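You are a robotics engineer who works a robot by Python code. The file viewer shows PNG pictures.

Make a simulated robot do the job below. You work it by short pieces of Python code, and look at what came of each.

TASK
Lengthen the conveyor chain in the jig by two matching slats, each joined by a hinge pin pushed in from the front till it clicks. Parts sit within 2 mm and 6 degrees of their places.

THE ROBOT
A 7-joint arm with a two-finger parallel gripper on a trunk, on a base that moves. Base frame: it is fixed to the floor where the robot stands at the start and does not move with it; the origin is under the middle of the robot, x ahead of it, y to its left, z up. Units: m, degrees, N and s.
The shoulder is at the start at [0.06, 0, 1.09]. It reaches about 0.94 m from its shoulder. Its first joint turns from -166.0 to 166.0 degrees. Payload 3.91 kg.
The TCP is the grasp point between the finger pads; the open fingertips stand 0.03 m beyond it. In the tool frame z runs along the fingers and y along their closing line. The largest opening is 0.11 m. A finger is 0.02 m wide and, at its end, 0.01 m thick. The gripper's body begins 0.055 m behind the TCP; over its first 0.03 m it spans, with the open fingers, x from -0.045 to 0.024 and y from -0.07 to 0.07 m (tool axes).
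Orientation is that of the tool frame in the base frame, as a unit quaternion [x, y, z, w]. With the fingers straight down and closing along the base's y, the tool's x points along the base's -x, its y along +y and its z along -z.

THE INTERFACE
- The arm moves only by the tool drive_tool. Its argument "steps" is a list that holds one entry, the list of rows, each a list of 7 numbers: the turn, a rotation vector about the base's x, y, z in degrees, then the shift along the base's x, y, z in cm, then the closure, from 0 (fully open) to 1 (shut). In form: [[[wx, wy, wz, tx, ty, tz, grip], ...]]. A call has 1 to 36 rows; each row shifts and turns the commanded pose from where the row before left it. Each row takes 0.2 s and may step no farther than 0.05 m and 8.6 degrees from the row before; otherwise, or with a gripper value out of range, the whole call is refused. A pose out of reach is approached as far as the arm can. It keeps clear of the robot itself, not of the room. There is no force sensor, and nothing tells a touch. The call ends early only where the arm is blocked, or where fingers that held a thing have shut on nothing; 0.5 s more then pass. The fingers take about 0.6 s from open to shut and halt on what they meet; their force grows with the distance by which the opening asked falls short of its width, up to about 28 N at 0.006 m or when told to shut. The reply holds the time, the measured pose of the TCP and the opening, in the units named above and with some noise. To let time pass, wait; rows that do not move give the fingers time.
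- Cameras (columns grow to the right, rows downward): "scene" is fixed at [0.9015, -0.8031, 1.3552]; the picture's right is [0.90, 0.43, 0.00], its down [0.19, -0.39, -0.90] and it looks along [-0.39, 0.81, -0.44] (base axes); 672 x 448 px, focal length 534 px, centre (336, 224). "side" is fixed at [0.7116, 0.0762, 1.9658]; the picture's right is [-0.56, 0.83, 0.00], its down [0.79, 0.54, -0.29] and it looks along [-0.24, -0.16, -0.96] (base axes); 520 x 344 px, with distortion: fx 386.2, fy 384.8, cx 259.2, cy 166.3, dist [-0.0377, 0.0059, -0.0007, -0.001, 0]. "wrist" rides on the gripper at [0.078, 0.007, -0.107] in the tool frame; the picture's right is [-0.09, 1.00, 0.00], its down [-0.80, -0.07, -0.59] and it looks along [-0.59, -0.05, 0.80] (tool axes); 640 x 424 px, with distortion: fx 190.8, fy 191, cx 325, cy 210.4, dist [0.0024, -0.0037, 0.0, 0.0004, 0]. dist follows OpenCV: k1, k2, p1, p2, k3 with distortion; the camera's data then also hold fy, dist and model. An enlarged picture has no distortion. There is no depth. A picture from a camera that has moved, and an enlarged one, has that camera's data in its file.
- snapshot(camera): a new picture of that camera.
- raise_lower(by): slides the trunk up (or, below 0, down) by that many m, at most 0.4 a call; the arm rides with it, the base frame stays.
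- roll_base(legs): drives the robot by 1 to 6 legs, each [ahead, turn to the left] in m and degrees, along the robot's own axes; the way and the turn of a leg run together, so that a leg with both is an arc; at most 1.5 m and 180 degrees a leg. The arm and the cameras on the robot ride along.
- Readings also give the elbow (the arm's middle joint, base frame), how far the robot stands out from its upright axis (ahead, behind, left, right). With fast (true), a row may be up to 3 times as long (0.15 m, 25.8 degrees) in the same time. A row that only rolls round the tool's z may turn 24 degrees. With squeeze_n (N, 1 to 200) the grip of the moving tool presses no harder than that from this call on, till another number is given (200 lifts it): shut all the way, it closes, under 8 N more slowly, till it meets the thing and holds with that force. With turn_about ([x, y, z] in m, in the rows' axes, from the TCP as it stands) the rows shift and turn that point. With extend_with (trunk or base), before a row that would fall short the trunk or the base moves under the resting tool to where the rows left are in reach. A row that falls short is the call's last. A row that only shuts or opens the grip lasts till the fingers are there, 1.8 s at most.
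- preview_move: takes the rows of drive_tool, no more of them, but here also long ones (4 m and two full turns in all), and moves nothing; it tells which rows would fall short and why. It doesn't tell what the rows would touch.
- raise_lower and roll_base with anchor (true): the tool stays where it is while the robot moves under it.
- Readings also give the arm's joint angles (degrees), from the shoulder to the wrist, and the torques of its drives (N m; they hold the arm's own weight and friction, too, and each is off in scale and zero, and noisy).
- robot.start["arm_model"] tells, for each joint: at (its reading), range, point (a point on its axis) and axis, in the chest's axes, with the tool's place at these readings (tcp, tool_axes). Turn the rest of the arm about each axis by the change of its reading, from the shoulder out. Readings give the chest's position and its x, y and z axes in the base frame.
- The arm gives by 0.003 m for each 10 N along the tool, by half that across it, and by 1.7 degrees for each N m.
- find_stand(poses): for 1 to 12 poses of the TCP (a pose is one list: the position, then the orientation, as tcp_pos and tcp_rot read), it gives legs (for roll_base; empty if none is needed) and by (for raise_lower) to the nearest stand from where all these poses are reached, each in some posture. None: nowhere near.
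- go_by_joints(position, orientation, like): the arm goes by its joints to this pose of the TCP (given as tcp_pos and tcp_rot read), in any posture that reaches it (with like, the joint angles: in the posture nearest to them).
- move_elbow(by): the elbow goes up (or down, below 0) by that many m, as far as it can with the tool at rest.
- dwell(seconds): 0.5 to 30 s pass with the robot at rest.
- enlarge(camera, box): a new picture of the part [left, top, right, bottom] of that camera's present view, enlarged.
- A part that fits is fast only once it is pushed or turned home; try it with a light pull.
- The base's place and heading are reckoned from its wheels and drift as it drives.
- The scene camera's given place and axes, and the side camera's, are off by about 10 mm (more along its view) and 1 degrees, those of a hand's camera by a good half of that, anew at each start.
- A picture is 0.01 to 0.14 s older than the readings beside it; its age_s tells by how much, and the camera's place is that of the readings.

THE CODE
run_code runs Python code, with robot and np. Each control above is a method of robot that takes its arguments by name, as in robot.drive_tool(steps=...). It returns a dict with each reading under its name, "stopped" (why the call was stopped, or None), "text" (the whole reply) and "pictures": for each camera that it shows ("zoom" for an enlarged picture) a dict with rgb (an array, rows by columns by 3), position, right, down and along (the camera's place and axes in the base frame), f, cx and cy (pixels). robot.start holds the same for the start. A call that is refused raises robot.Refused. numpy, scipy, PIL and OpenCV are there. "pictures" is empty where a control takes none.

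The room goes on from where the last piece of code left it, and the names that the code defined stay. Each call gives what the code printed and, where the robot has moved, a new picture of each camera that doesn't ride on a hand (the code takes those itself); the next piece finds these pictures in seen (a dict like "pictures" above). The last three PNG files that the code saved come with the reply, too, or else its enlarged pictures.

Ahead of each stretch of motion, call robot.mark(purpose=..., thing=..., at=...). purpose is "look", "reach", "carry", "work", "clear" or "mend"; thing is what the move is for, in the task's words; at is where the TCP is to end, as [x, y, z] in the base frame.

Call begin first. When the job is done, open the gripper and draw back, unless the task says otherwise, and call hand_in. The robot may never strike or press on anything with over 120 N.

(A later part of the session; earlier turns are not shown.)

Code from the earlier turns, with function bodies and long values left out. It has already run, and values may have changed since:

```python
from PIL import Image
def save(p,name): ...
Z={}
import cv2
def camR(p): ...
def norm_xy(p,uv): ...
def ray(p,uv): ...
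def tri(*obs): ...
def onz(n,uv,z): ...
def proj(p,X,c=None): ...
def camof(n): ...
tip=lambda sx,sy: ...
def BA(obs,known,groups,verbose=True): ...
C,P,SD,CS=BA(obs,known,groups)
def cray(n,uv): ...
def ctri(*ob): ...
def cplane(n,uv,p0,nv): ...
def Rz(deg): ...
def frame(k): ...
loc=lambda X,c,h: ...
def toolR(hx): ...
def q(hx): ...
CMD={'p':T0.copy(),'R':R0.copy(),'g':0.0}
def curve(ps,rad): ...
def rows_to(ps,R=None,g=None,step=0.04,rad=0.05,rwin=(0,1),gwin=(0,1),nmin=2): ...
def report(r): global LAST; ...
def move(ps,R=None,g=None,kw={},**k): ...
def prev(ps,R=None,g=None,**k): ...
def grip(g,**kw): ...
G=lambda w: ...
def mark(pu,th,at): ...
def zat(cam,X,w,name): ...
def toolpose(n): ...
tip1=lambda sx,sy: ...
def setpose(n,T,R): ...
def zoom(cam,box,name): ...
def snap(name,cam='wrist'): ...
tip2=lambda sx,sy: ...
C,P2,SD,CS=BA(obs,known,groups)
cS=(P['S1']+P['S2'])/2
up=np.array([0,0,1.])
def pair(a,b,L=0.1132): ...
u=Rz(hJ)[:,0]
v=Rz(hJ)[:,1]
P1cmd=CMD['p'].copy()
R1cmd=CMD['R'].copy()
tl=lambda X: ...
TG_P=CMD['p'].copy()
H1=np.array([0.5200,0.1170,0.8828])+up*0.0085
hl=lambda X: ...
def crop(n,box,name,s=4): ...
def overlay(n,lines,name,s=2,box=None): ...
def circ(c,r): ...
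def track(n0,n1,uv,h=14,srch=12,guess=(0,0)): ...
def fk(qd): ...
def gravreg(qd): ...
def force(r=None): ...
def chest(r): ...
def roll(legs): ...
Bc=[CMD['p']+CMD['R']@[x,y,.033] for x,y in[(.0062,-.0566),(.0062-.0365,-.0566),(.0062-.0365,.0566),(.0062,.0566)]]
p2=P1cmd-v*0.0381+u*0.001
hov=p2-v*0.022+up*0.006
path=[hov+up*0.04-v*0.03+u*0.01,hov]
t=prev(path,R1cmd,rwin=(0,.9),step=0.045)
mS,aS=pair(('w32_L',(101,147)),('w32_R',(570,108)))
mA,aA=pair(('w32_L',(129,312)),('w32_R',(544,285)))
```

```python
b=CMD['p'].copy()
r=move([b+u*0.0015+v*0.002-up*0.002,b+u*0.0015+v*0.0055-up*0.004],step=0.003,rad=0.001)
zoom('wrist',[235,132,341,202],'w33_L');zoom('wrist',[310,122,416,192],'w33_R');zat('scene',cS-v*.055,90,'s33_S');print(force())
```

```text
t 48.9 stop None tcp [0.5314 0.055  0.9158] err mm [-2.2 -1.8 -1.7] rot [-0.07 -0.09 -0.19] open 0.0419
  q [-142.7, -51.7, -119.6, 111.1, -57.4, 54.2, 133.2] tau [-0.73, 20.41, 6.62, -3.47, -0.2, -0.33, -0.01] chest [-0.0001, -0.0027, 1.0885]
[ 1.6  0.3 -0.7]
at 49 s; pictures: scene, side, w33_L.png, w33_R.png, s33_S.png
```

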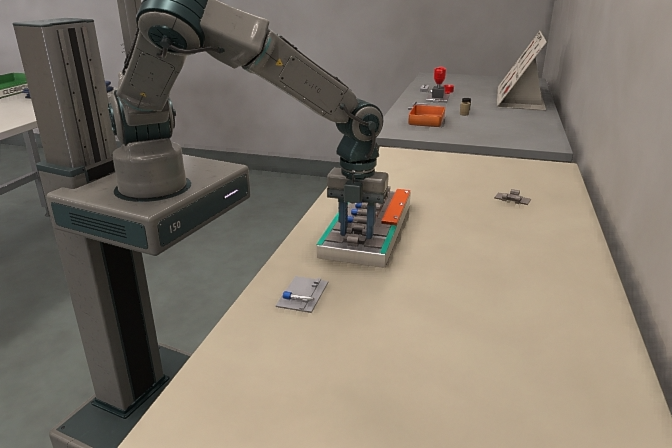

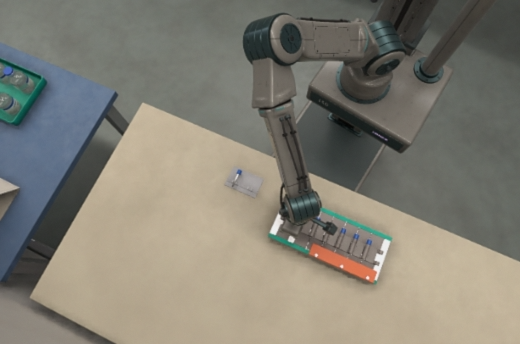

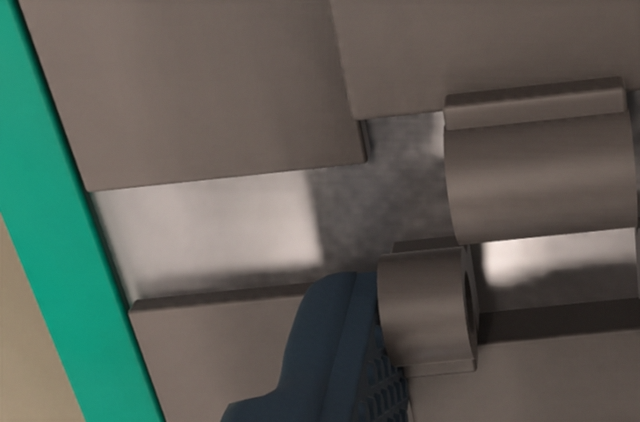

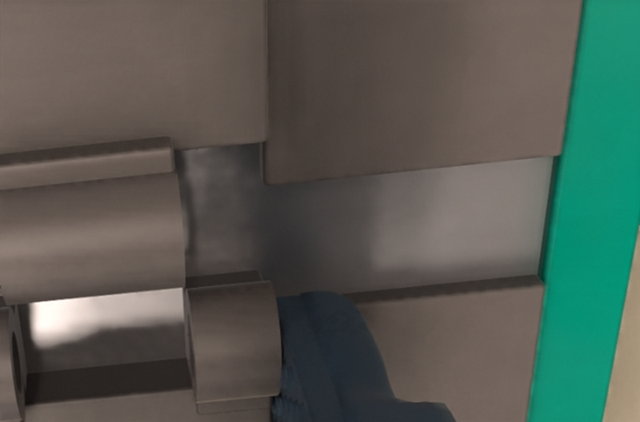

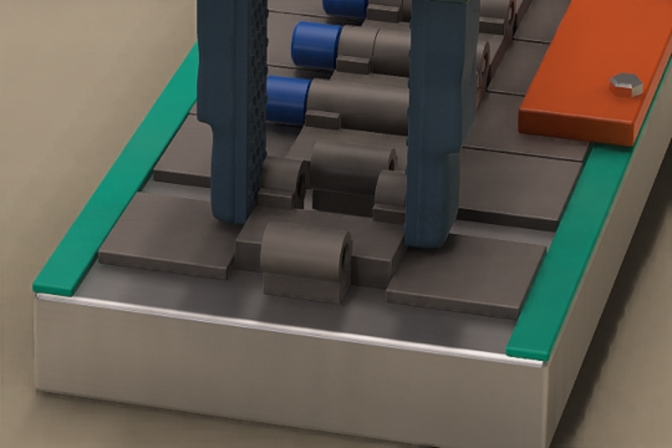

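```python
mS,aS=pair(('w33_L',(87,192)),('w33_R',(561,153)))
mA,aA=pair(('w33_L',(129,312)),('w33_R',(544,285)))
print(mS,aS,mA,aA,'held rel',loc(mA,mS,aS))
for n,uv in [('w33_L',(366,162)),('w33_R',(265,184))]: print(loc(cplane(n,uv,mS,up),mS,aS))
for n,uv in [('w33_L',(459,244)),('w33_R',(185,286))]: print('kn',loc(cplane(n,uv,mS+up*.012,up),mS,aS))
for n,uv in [('w33_L',(379,255)),('w33_L',(464,248)),('w33_R',(186,290)),('w33_R',(272,282))]: print('held kn',loc(cplane(n,uv,mA+up*.0055,up),mS,aS))
```

```text
[0.5293 0.0793 0.8839] 10.593076477618899 [0.5323 0.0628 0.8844] 10.583367263868162 held rel [ -0.  -16.7   0.4]
[-21.4   0.    0. ]
[21.6  0.1  0. ]
kn [-10.2  -6.4  12. ]
kn [10.7 -6.5 12. ]
held kn [-21.   -9.6   5.9]
held kn [-10.5  -9.9   5.9]
held kn [11.1 -9.8  5.9]
held kn [21.5 -9.9  5.9]
at 49 s; pictures: none, as the robot has not moved
```

```python
hJ=10.5;u=Rz(hJ)[:,0];v=Rz(hJ)[:,1]
b=CMD['p'].copy()
mark('carry','second matching slat',b+v*0.0153)
r=move([b-u*0.0003+v*0.006],step=0.004);F=force();print(F)
if abs(F[1])<3:
    r=move([b-u*0.0003+v*0.0150],step=0.004);print(force())
zoom('wrist',[235,142,341,212],'w34_L');zoom('wrist',[310,132,416,202],'w34_R');zat('scene',cS-v*.055,90,'s34_S')
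```

```text
t 49.8 stop None tcp [0.5304 0.0621 0.9165] err mm [-1.8 -0.6 -1. ] rot [ 0.09 -0.07 -0.19] open 0.0419
  q [-143.4, -51.7, -119.6, 111.3, -57.5, 54.0, 134.0] tau [-0.45, 21.47, 6.83, -2.88, -0.17, -0.15, 0.01] chest [0.0001, -0.0026, 1.0885]
[0.6 0.1 0.3]
t 50.8 stop None tcp [0.5287 0.0701 0.9174] err mm [-1.8 -1.4 -0.1] rot [ 0.    0.   -0.19] open 0.0419
  q [-144.1, -52.2, -118.9, 111.2, -58.0, 54.8, 135.5] tau [-0.28, 21.7, 7.13, -3.16, -0.3, -0.51, -0.03] chest [-0.0001, -0.0026, 1.0888]
[ 2.2  0.6 -0.5]
at 51 s; pictures: scene, side, w34_L.png, w34_R.png, s34_S.png
```

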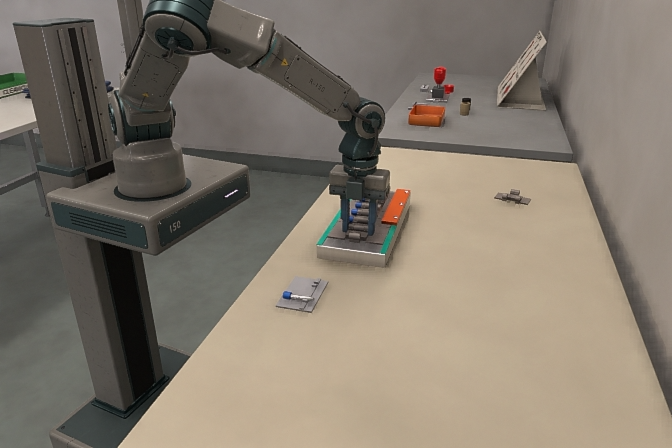

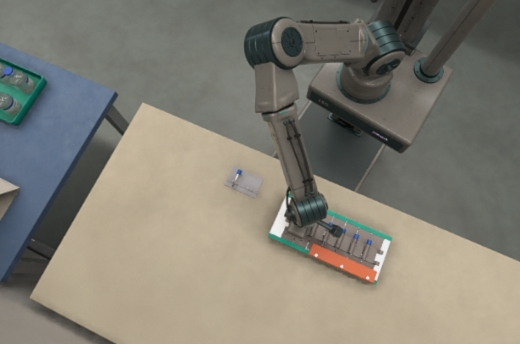

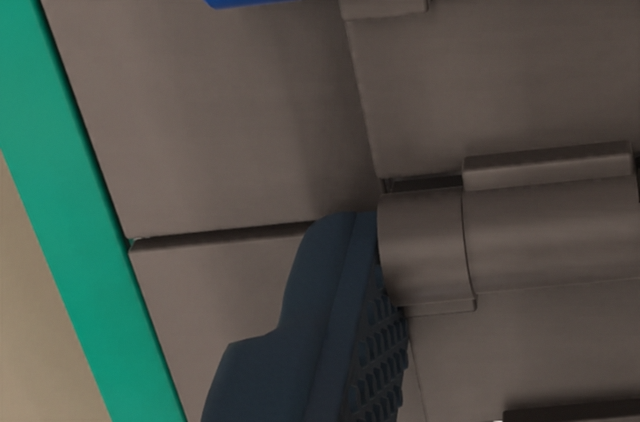

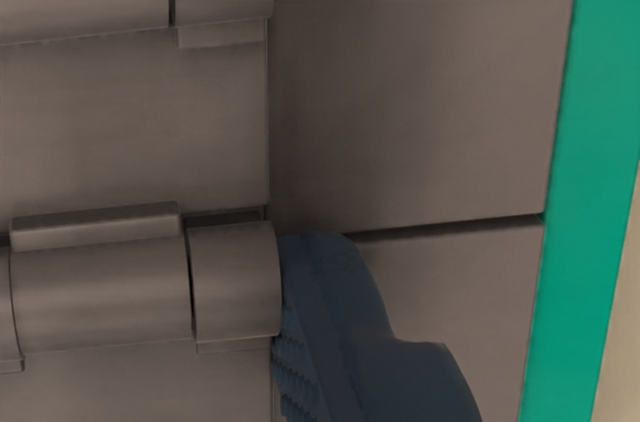

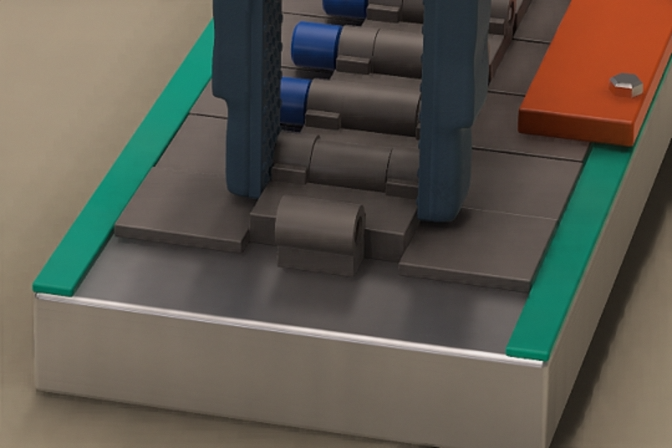

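```python
P2cmd=CMD['p'].copy();dOff=np.array([.0012,-.0012,.0012])
gP=TG_P+P['h1']-P['h2']+dOff
mark('clear','second matching slat',CMD['p']+up*0.04)
grip(G(0.052))
zoom('wrist',[275,137,381,207],'w35_K')
b=CMD['p'].copy()
path=[b+up*0.05,gP+up*0.075,gP+up*0.028]
t=prev(path,toolR(hJ+180),G(0.032),rwin=(.1,.95),gwin=(.3,.7));assert 'every row' in t
mark('reach','second hinge pin',gP)
r=move(path,toolR(hJ+180),G(0.032),rwin=(.1,.95),gwin=(.3,.7))
zat('wrist',P['h1']+u*.015,130,'w36_P');zat('scene',P['h1']+u*.015+up*.01,90,'s36_P')
```

```text
t 51.4 stop None tcp [0.5292 0.0704 0.9175] err mm [-1.3 -1.1 -0. ] rot [ 0.    0.   -0.19] open 0.0518
  q [-144.2, -52.3, -118.9, 111.1, -58.0, 54.8, 135.4] tau [0.48, 21.45, 6.67, -2.49, -0.11, -0.13, 0.04] chest [0.0, -0.0026, 1.0888]
18 every row is in reach
t 55.3 stop None tcp [ 0.4897 -0.1596  0.9167] err mm [-3.6 -1.   1.3] rot [ 0.22  0.14 -0.29] open 0.0311
  q [-107.4, -65.2, -103.9, 114.1, -71.2, 68.3, 25.0] tau [-0.11, 20.52, 8.39, -1.55, -0.09, -0.08, 0.04] chest [0.0, -0.0028, 1.0885]
at 55 s; pictures: scene, side, w35_K.png, w36_P.png, s36_P.png
```

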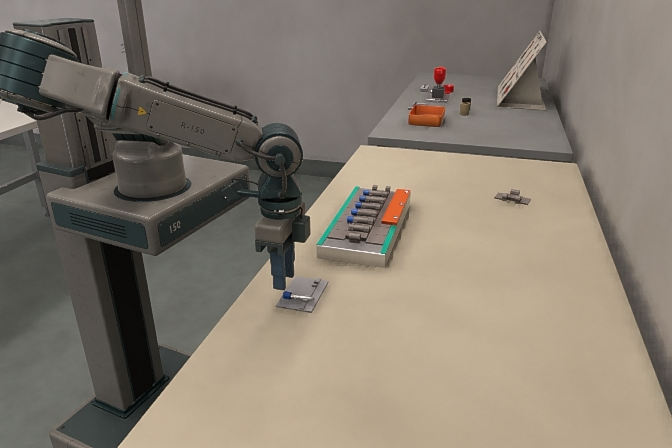

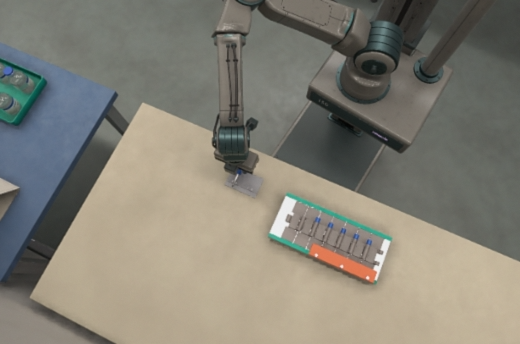

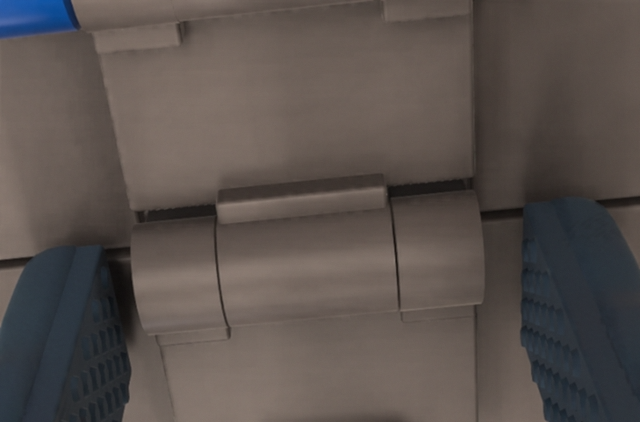

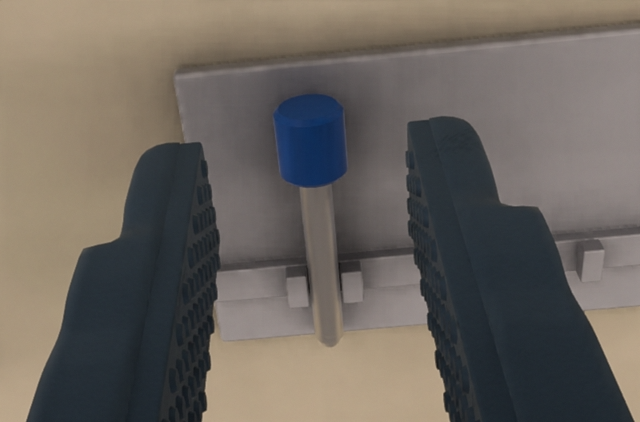

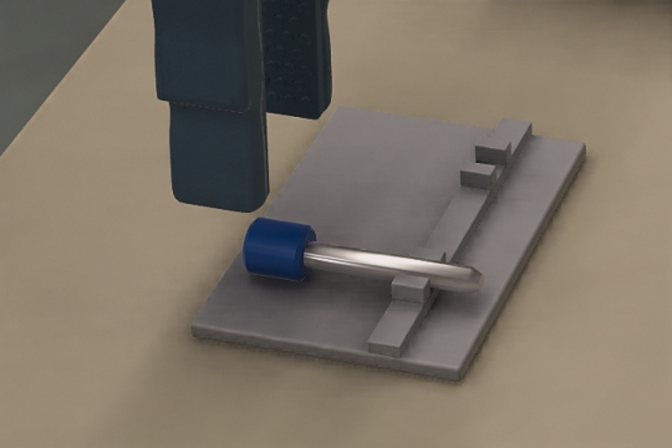

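```python
for k,a,b in [('head',('w36_P',(311,141)),('s36_P',(279,249))),('tip',('w36_P',(330,341)),('s36_P',(479,279)))]:
    X,e=ctri(a,b);print(k,X,tl(X),e)
print('finger',tl(cplane('s36_P',(316,120),CMD['p']+CMD['R']@[0,.0156,0],CMD['R'][:,1])))
for uv in [(248,246),(308,255),(480,279)]: print('sc',uv,tl(cplane('s36_P',uv,CMD['p'],CMD['R'][:,1])))
for zz in (.054,.056):
  for uv in [(299,187),(331,186),(314,326),(343,324),(274,114),(344,109),(281,176),(347,171),(309,107),(330,343)]: print(uv,tl(cplane('w36_P',uv,CMD['p']-up*zz,up)))
```

```text
head [ 0.4967 -0.1578  0.8612] [-3.5  0.2 54.2] [0.6, 0.6]
tip [ 0.5439 -0.1489  0.8615] [-51.5   0.4  53.9] [0.27, 0.27]
finger [-7.3 15.6 28.2]
sc (248, 246) [ 4.7  0.  55. ]
sc (308, 255) [-10.1   0.   54.8]
sc (480, 279) [-51.7  -0.   53.8]
(299, 187) [-13.4  -2.6  54. ]
(331, 186) [-13.8   3.5  54. ]
(314, 326) [-47.4  -2.6  54. ]
(343, 324) [-47.5   3.6  54. ]
(274, 114) [ 2.1 -5.7 54. ]
(344, 109) [ 1.8  7.1 54. ]
(281, 176) [-10.7  -5.8  54. ]
(347, 171) [-10.9   6.8  54. ]
(309, 107) [ 2.8  0.8 54. ]
(330, 343) [-52.4   0.5  54. ]
(299, 187) [-14.5  -2.7  56. ]
(331, 186) [-14.9   3.5  56. ]
(314, 326) [-49.   -2.6  56. ]
(343, 324) [-49.1   3.6  56. ]
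(274, 114) [ 1.2 -5.8 56. ]
(344, 109) [ 0.9  7.1 56. ]
(281, 176) [-11.8  -5.9  56. ]
(347, 171) [-12.    6.8  56. ]
(309, 107) [ 1.9  0.7 56. ]
(330, 343) [-54.    0.5  56. ]
at 55 s; pictures: none, as the robot has not moved
```

```python
gP=CMD['p']+CMD['R']@[0.0005,0.0005,0.0292]
mark('reach','second hinge pin',gP)
r=move([gP],None,G(0.026),step=0.012)
zoom('wrist',[275,160,381,230],'w37_P');zat('scene',P['h1']+u*.015+up*.01,90,'s37_P');print(force())
def blue(n,box):
    im=Z[n]['rgb'].astype(float)[box[1]:box[3],box[0]:box[2]];m=((im[...,2]>1.55*im[...,1])&(im[...,2]>2*im[...,0])).astype(np.uint8)
    m=cv2.morphologyEx(m,cv2.MORPH_OPEN,np.ones((5,5)));k,lab,st,ce=cv2.connectedComponentsWithStats(m);i=1+st[1:,4].argmax();return ce[i]+box[:2],st[i]
c0=blue('w11_P',(240,80,420,300));c1=blue('w37_P',(240,80,420,300));print(c0,c1)
if np.abs(c0[0]-c1[0]).max()<10:
    grip(1.0)
    zoom('wrist',[275,160,381,230],'w38_P');zat('scene',P['h1']+u*.015+up*.01,90,'s38_P')
```

```text
t 56.4 stop None tcp [ 0.4907 -0.1572  0.886 ] err mm [-2.1  1.  -0.2] rot [ 0.2   0.36 -0.29] open 0.0271
  q [-108.9, -67.3, -107.2, 114.5, -74.6, 65.9, 26.8] tau [-0.29, 21.05, 8.17, -1.38, -0.14, -0.11, 0.03] chest [0.0, -0.0027, 1.0885]
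[ 0.6 -0.4 -1.4]
(array([320.8849, 193.5558]), array([   30,    47,    99,   134, 11247], dtype=int32)) (array([308.8985, 197.4899]), array([   16,    54,   100,   133, 10840], dtype=int32))
at 56 s; pictures: scene, side, w37_P.png, s37_P.png
```

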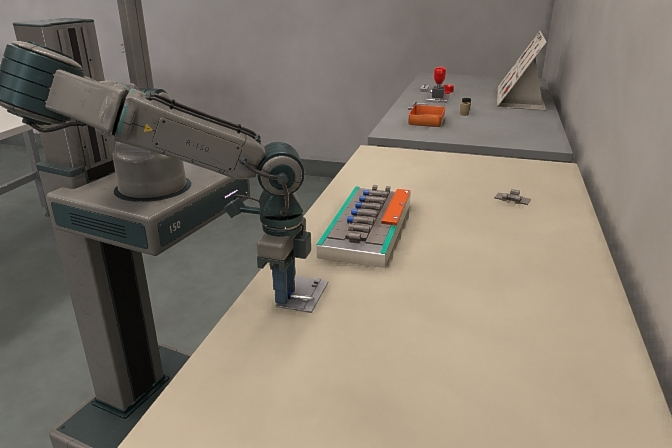

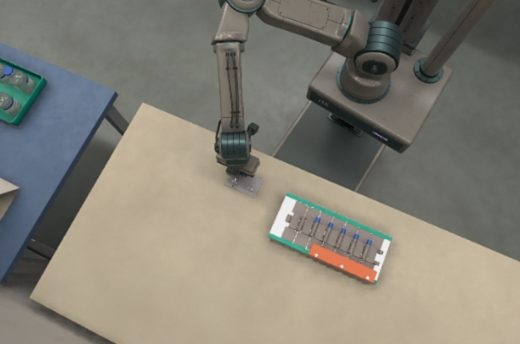

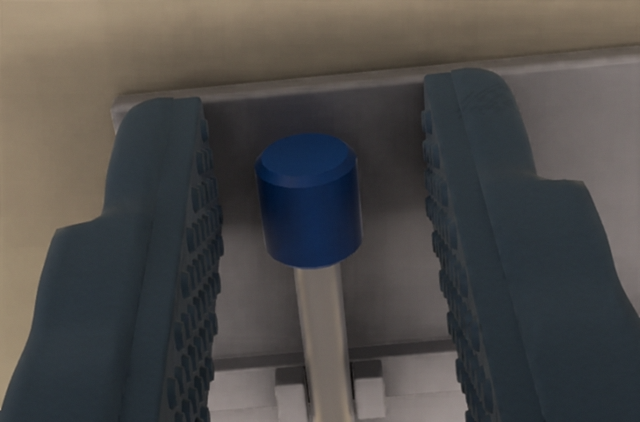

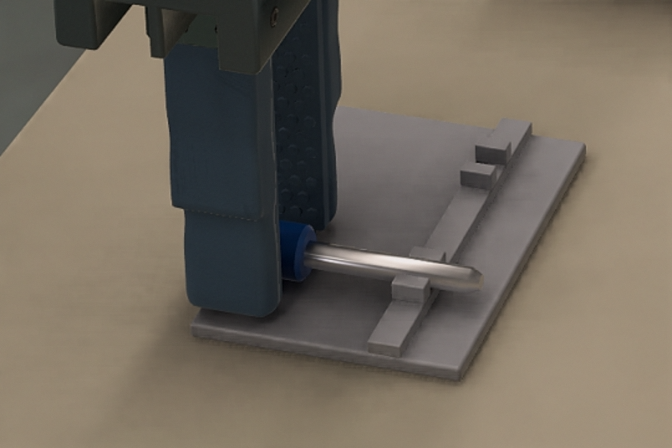

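```python
d=-v*0.0012
r=robot.drive_tool(steps=[[[0,0,0,float(d[0]*100),float(d[1]*100),0,G(0.02)],[0,0,0,0,0,0,1.0]]]);CMD['p']=CMD['p']+d;CMD['g']=1.0;report(r)
zoom('wrist',[275,160,381,230],'w38_P');print(blue('w38_P',(240,80,420,300)))
assert 0.010<r['opening']<0.014
H2=H1-v*0.0381+u*0.0008
pre=H2-u*0.0807+up*0.025+dOff-v*0.0005
path=[CMD['p']+up*0.055,pre+up*0.025-v*0.01,pre]
t=prev(path);assert 'every row' in t
mark('carry','second hinge pin',pre)
r=move(path,rad=0.04)
zoom('wrist',[275,175,381,245],'w39_P');zat('scene',H2-u*.03,80,'s39_P');zat('side',H2-u*.03,80,'d39_P')
```

```text
t 57.1 stop None tcp [ 0.4903 -0.1583  0.8861] err mm [-2.7  1.1 -0.1] rot [ 0.2   0.36 -0.29] open 0.0117
  q [-108.9, -67.4, -107.3, 114.4, -74.6, 65.9, 26.7] tau [0.03, 20.87, 8.62, -1.44, -0.02, -0.01, -0.08] chest [0.0, -0.0027, 1.0885]
(array([322.3854, 204.1405]), array([   30,    59,    99,   133, 10829], dtype=int32))
10 every row is in reach
t 59.5 stop None tcp [0.4467 0.0634 0.9175] err mm [-3.   0.1  0. ] rot [ 0.32  0.26 -0.17] open 0.0117
  q [-131.5, -60.3, -103.1, 126.8, -71.4, 62.8, 60.5] tau [-0.49, 17.35, 7.22, -1.99, -0.09, -0.1, 0.0] chest [-0.0021, -0.0029, 1.0895]
at 60 s; pictures: scene, side, w39_P.png, s39_P.png, d39_P.png
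```

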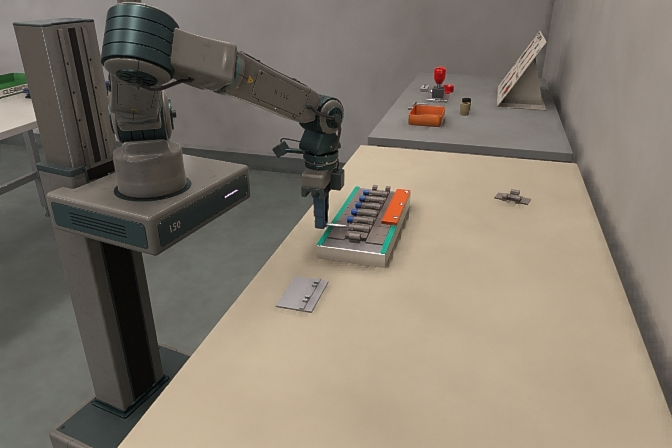

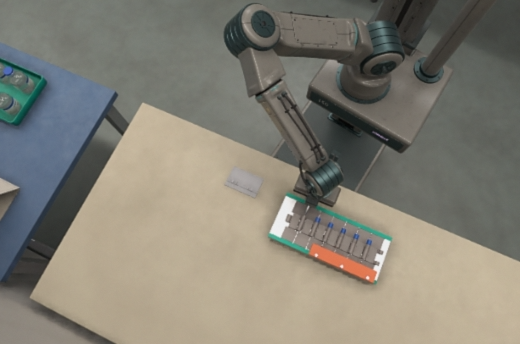

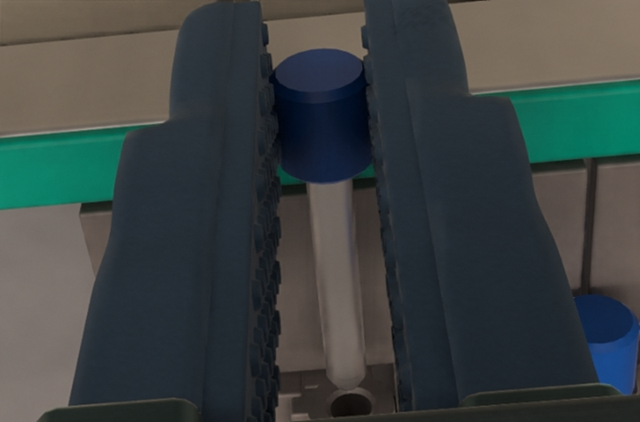

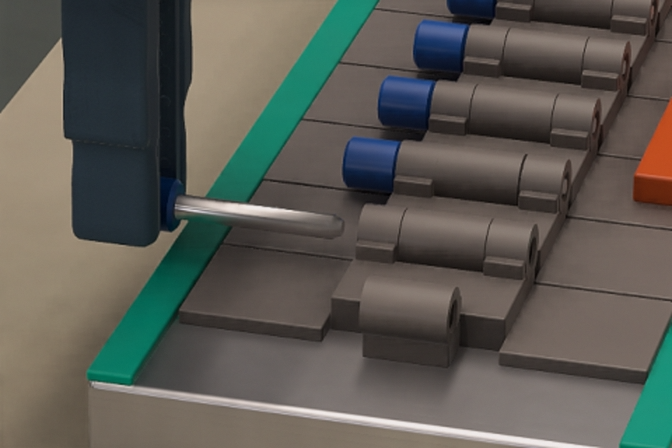

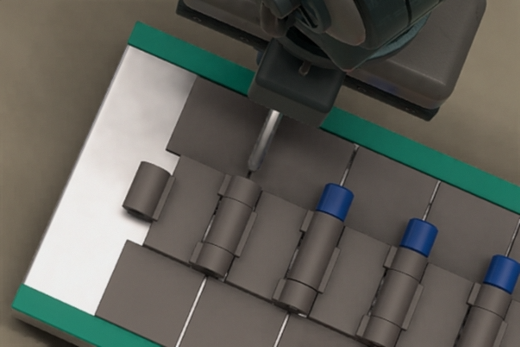

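```python
hl=lambda X:loc(X,H2,hJ)
for nm,uv in [('root',(179,207)),('tip',(341,227)),('kn',(443,238)),('face',(361,229))]:
    print(nm,hl(cplane('s39_P',uv,H2,v)))
print('next head',hl(cplane('s39_P',(370,165),H2+v*.0381,v)))
for nm,uv in [('root',(330,183)),('mid',(345,365)),('tip',(348,384)),('hole',(351,402))]:
    print('w',nm,hl(cplane('w39_P',uv,CMD['p']-up*.025,up)))
for nm,uv in [('root',(276,112)),('tip',(253,170)),('kn',(243,190)),('kn2',(213,262))]:
    print('d',nm,hl(cplane('d39_P',uv,H2,up)))
Hs=H2-up*0.0008-u*0.0025
overlay('s39_P',[([Hs-u*.08,Hs+u*.03],(255,255,0))]+[(circ(Hs+u*a,.0068),(255,0,0)) for a in(-.0212,.0212)],'ov',3,(130,130,580,330))
```

```text
root [-70.5  -0.   -0.5]
tip [-29.3   0.   -0.5]
kn [-3.7 -0.  -0.1]
face [-24.3  -0.   -0.4]
next head [-31.8  38.1  -1.5]
w root [-64.   -1.7   1.2]
w mid [-29.7  -2.2   1.2]
w tip [-25.5  -2.    1.2]
w hole [-21.5  -1.9   1.2]
d root [-56.6  -2.1   0. ]
d tip [-29.1  -1.6   0. ]
d kn [-19.4  -2.2   0. ]
d kn2 [14.3 -2.1  0. ]
at 60 s; pictures: ov.png
```

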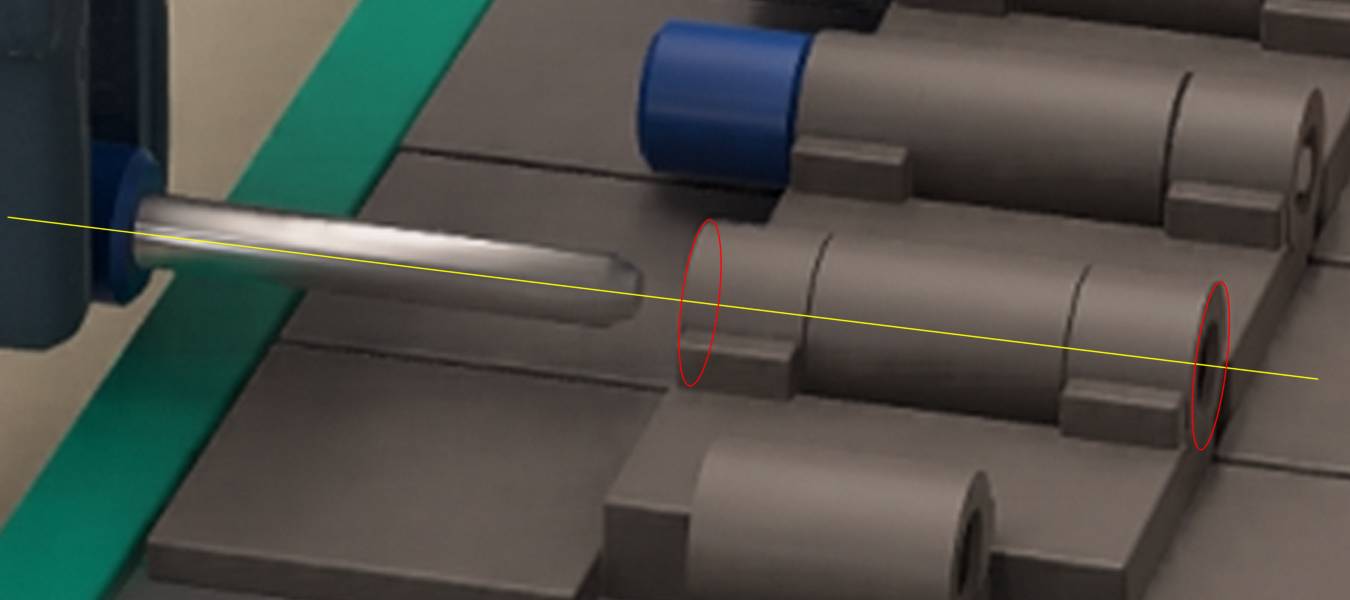

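```python
b=CMD['p'].copy();PRE2=b.copy()
mark('work','second hinge pin',b+u*0.047)
r=move([b+u*0.003-up*0.0003-v*0.0005,b+u*0.013-up*0.0003-v*0.0005],step=0.005,rad=0.002);print(force())
zoom('wrist',[275,175,381,245],'w40_P');zat('scene',H2-u*.03,80,'s40_P');zat('side',H2-u*.03,80,'d40_P')
for uv in [(183,314),(322,331),(643,370),(502,357),(452,355),(346,160)]: print('sc',uv,track('s39_P','s40_P',uv))
for uv in [(195,77),(168,148),(127,241),(132,205),(335,202)]: print('si',uv,track('d39_P','d40_P',uv))
```

```text
t 60.6 stop None tcp [0.4599 0.0647 0.9172] err mm [-2.6 -0.5  0. ] rot [ 0.21  0.25 -0.29] open 0.0117
  q [-132.7, -60.9, -103.7, 124.2, -71.0, 63.5, 59.1] tau [-0.38, 18.19, 7.55, -1.72, -0.01, 0.02, 0.01] chest [-0.002, -0.0029, 1.0895]
[ 0.  -0.1 -0.7]
sc (183, 314) (array([-1.3,  2.2]), 0.97)
sc (322, 331) (array([-0.7,  1.8]), 0.99)
sc (643, 370) (array([-0.6,  1.8]), 1.0)
sc (502, 357) (array([-0.6,  1.9]), 0.99)
sc (452, 355) (array([-0.6,  1.8]), 0.99)
sc (346, 160) (array([ 0.2, -0.4]), 0.99)
si (195, 77) (array([-1.6, -0.7]), 1.0)
si (168, 148) (array([-1.8, -0.6]), 1.0)
si (127, 241) (array([-1.8, -0.7]), 1.0)
si (132, 205) (array([-1.8, -0.8]), 1.0)
si (335, 202) (array([0.2, 0.2]), 0.96)
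at 61 s; pictures: scene, side, w40_P.png, s40_P.png, d40_P.png
```

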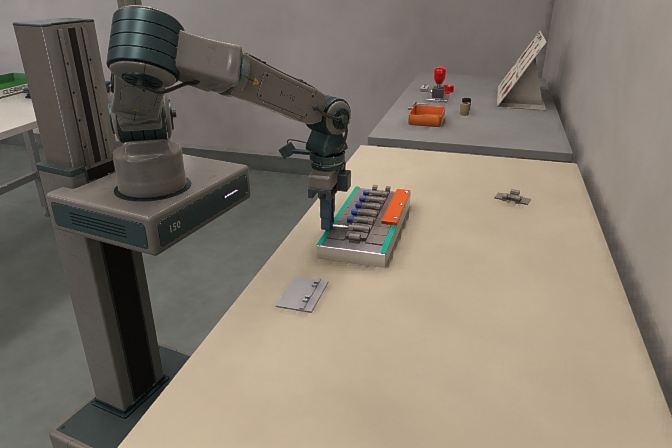

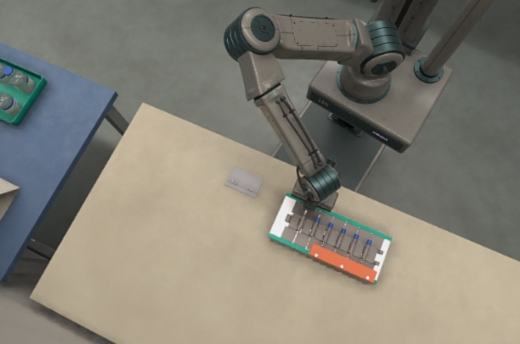

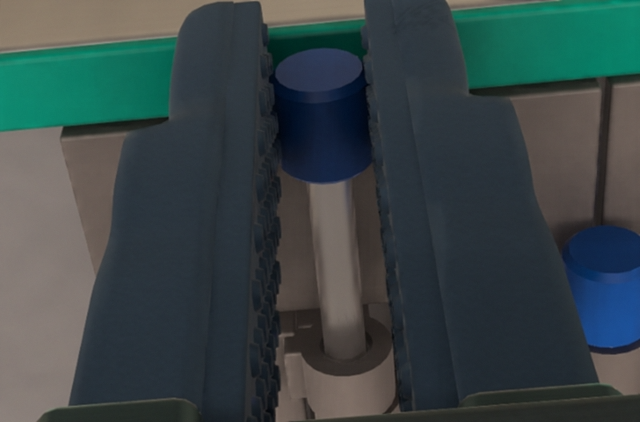

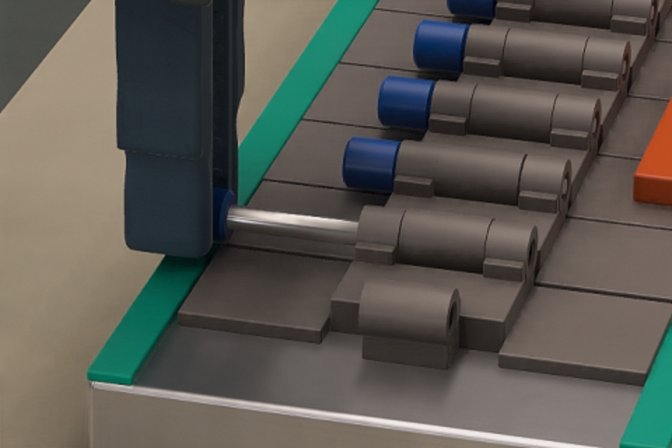

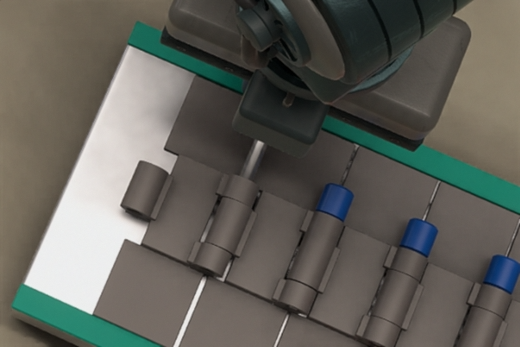

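```python
b=CMD['p'].copy()
r=move([b+u*0.0015+v*0.0008,b+u*0.028+v*0.0008],step=0.005,rad=0.001);print(force())
zoom('wrist',[275,175,381,245],'w41_P');zat('scene',H2-u*.03,80,'s41_P');zat('side',H2-u*.03,80,'d41_P')
for uv in [(183,314),(322,331),(643,370),(502,357),(452,355)]: print('sc',uv,track('s39_P','s41_P',uv))
for uv in [(127,241),(132,205)]: print('si',uv,track('d39_P','d41_P',uv))
```

```text
t 62.5 stop None tcp [0.4856 0.0707 0.9165] err mm [-4.3 -0.4 -0.7] rot [ 0.19  0.48 -0.4 ] open 0.0117
  q [-135.6, -62.1, -104.8, 118.9, -70.0, 65.0, 56.6] tau [-0.99, 20.31, 9.3, -3.22, -1.04, -1.13, -0.06] chest [-0.0026, -0.0031, 1.0895]
[ 6.4  1.5 -1.8]
sc (183, 314) (array([ 2.3, -4.6]), 0.78)
sc (322, 331) (array([-1.2, -2.8]), 0.91)
sc (643, 370) (array([-1.2,  0.6]), 0.93)
sc (502, 357) (array([-2.3, -1.2]), 0.98)
sc (452, 355) (array([-1.4, -0.8]), 0.95)
si (127, 241) (array([ 0.3, -1.2]), 0.99)
si (132, 205) (array([ 1.4, -1.3]), 0.99)
at 63 s; pictures: scene, side, w41_P.png, s41_P.png, d41_P.png
```

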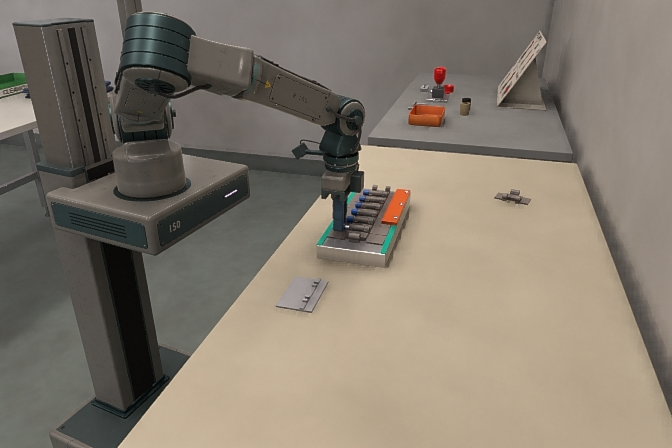

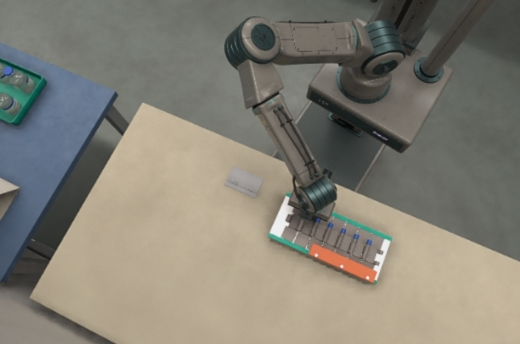

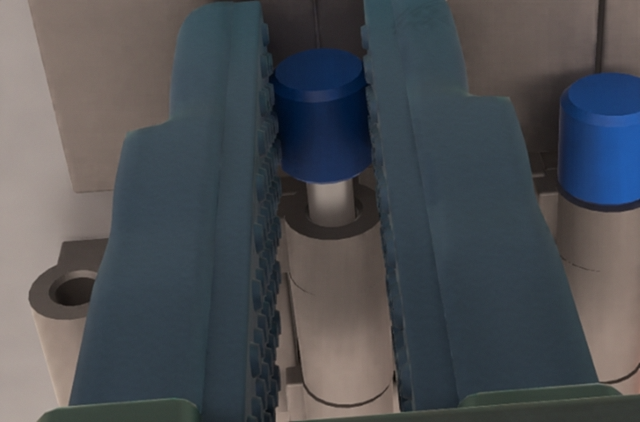

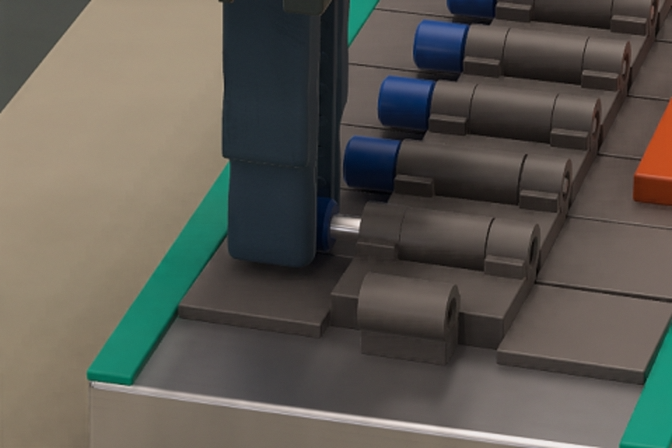

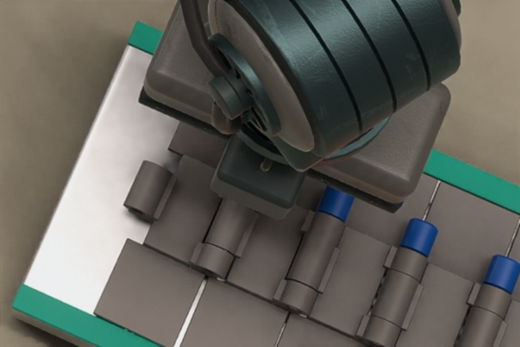

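```python
b=CMD['p'].copy()
mark('work','second hinge pin',np.array(LAST['tcp_pos'])+u*0.008)
r=move([b+u*0.0095-v*0.0006],step=0.004);F=force();print(F)
zoom('wrist',[275,175,381,245],'w42_P')
if F[0]<15:
    r=move([CMD['p']+u*float(np.clip((25-F[0])/1950,0,.009))-v*0.0003],step=0.004);print(force())
zoom('wrist',[275,175,381,245],'w43_P');zat('scene',H2-u*.03,80,'s43_P')
```

```text
t 63.5 stop None tcp [0.4935 0.0715 0.9172] err mm [-5.9 -0.7  0. ] rot [ 0.18  0.59 -0.17] open 0.0118
  q [-136.2, -62.6, -105.2, 117.2, -69.8, 65.5, 55.4] tau [-0.46, 20.61, 9.12, -4.73, -1.72, -1.19, -0.04] chest [-0.0023, -0.0029, 1.0895]
[ 9.3 -0.2 -2.3]
t 64.4 stop None tcp [0.4969 0.0709 0.9168] err mm [-10.5  -2.5  -0.4] rot [-0.01  1.38 -0.17] open 0.0118
  q [-136.9, -63.0, -105.5, 115.9, -68.9, 66.3, 54.4] tau [-0.34, 22.02, 9.83, -8.56, -3.99, -2.77, -0.01] chest [-0.0027, -0.0036, 1.0898]
[21.5 -0.9 -6.4]
at 64 s; pictures: scene, side, w42_P.png, w43_P.png, s43_P.png
```

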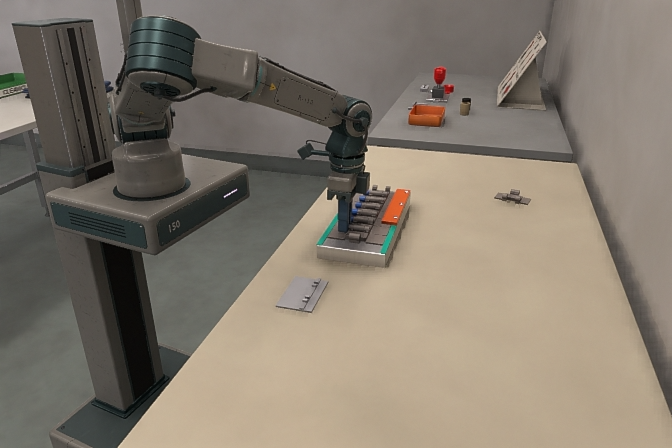

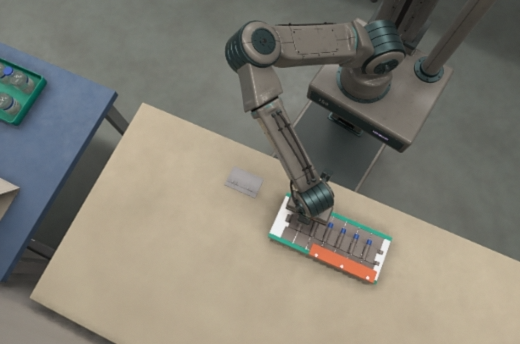

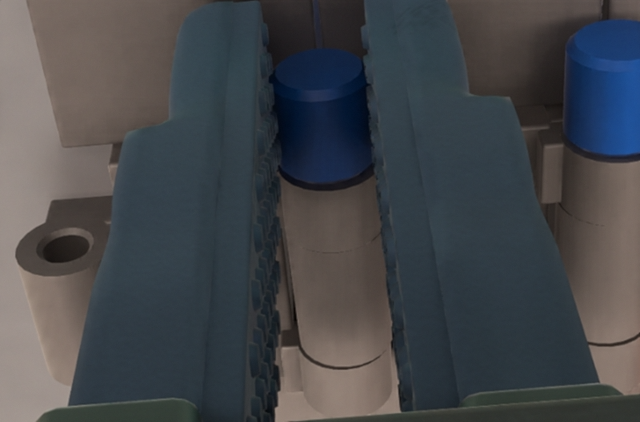

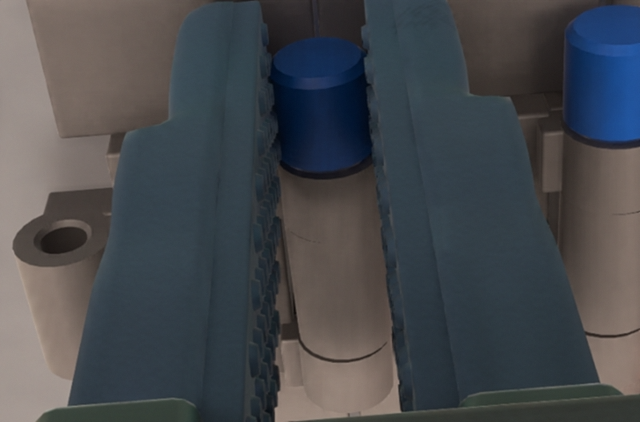

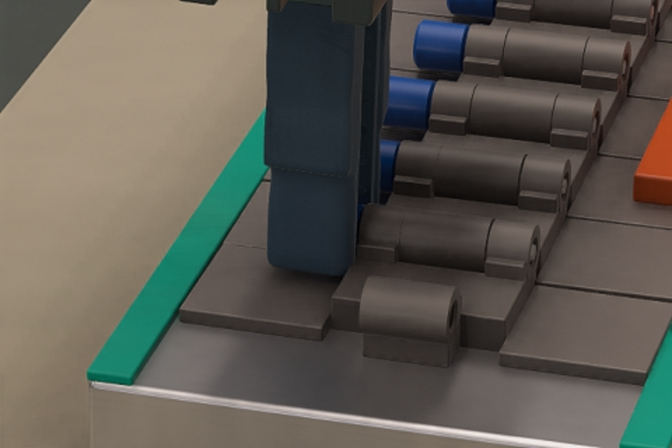

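```python
mark('work','second hinge pin',np.array(LAST['tcp_pos'])-u*0.002)
r=move([CMD['p']-u*0.0155+v*0.0005],step=0.005);print(force())
zoom('wrist',[275,175,381,245],'w44_P');zat('scene',H2-u*.03,80,'s44_P')
print(track('w43_P','w44_P',(62,237),srch=25),track('w43_P','w44_P',(320,60),h=30),track('s43_P','s44_P',(272,260),srch=25))
```

```text
t 65.7 stop None tcp [0.4924 0.0723 0.9178] err mm [0.4 1.3 0.6] rot [ 0.37 -0.31 -0.29] open 0.0118
  q [-135.7, -62.0, -105.0, 118.5, -70.5, 64.4, 56.3] tau [0.11, 18.72, 7.25, 0.27, 1.17, 0.73, -0.06] chest [-0.0012, -0.0029, 1.0897]
[-6.2  0.3  0.8]
(array([2.1, 9.5]), 1.0) (array([ 0.1, -0.2]), 0.95) (array([-9.8,  1.4]), 0.95)
at 66 s; pictures: scene, side, w44_P.png, s44_P.png
```

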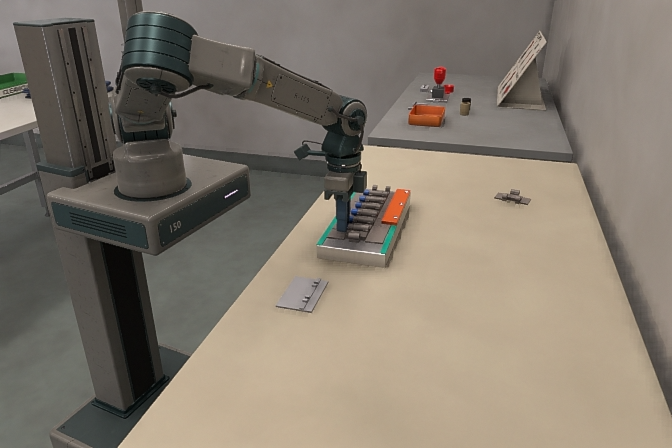

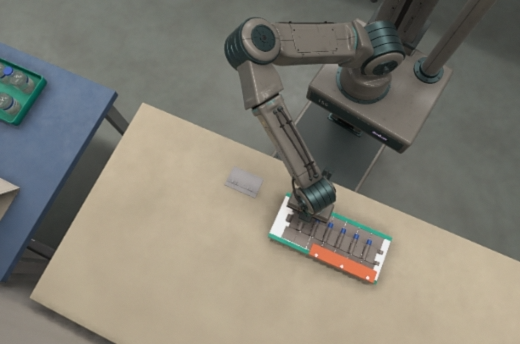

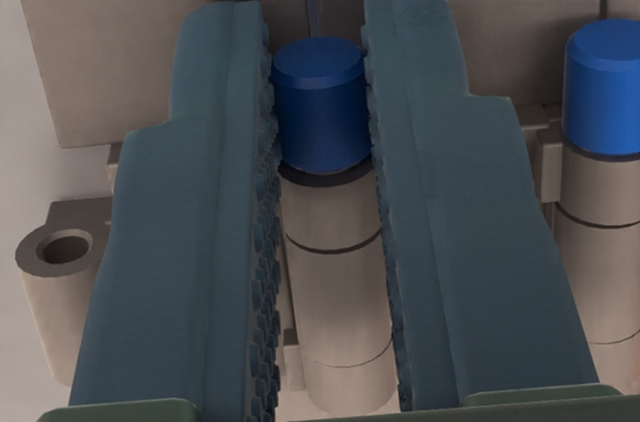

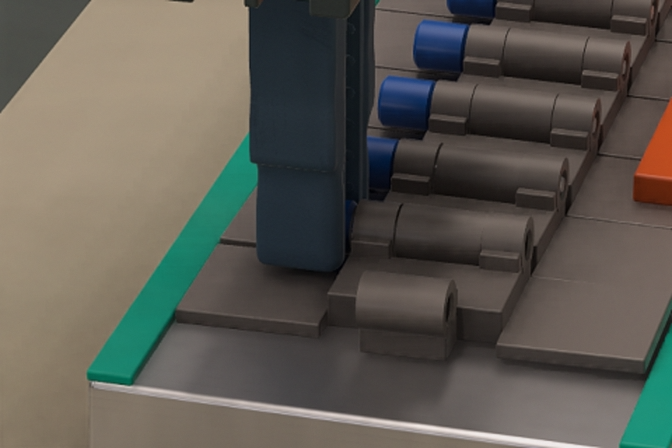

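```python
mark('work','second hinge pin',np.array([0.497,0.0715,0.917]))
r=move([CMD['p']+u*0.0185+v*0.0003],step=0.005);print(force())
zoom('wrist',[275,175,381,245],'w45_P');zat('scene',H2-u*.03,80,'s45_P')
print(track('w43_P','w45_P',(62,237),srch=25),track('w43_P','w45_P',(320,60),h=30),track('s43_P','s45_P',(272,260),srch=25))
ims=[Z[n]['rgb'][110:230,545:640] for n in ['w16_P','w18_P','w24_P','w42_P','w43_P','w44_P','w45_P']]
ims2=[Z[n]['rgb'][130:250,280:375] for n in ['w16_P','w18_P','w20_P','w22_P','w24_P','w43_P','w45_P']]
Image.fromarray(cv2.resize(np.vstack([np.hstack(ims),np.hstack(ims2)]).astype(np.uint8),None,fx=2.3,fy=2.3,interpolation=cv2.INTER_CUBIC)).save('cmp.png')
```

```text
t 67.0 stop None tcp [0.4966 0.0728 0.9191] err mm [-13.6  -1.9   1.9] rot [-0.27  1.7  -0.29] open 0.0118
  q [-137.2, -63.3, -105.1, 115.4, -68.7, 67.3, 54.4] tau [-1.65, 23.02, 11.15, -9.29, -4.7, -3.94, 0.0] chest [-0.0033, -0.0029, 1.0893]
[26.6  1.5 -7.8]
(array([-0.4, -1.4]), 1.0) (array([-0.3, -2.8]), 0.94) (array([ 1.4, -7.6]), 0.98)
at 67 s; pictures: scene, side, w45_P.png, s45_P.png, cmp.png
```

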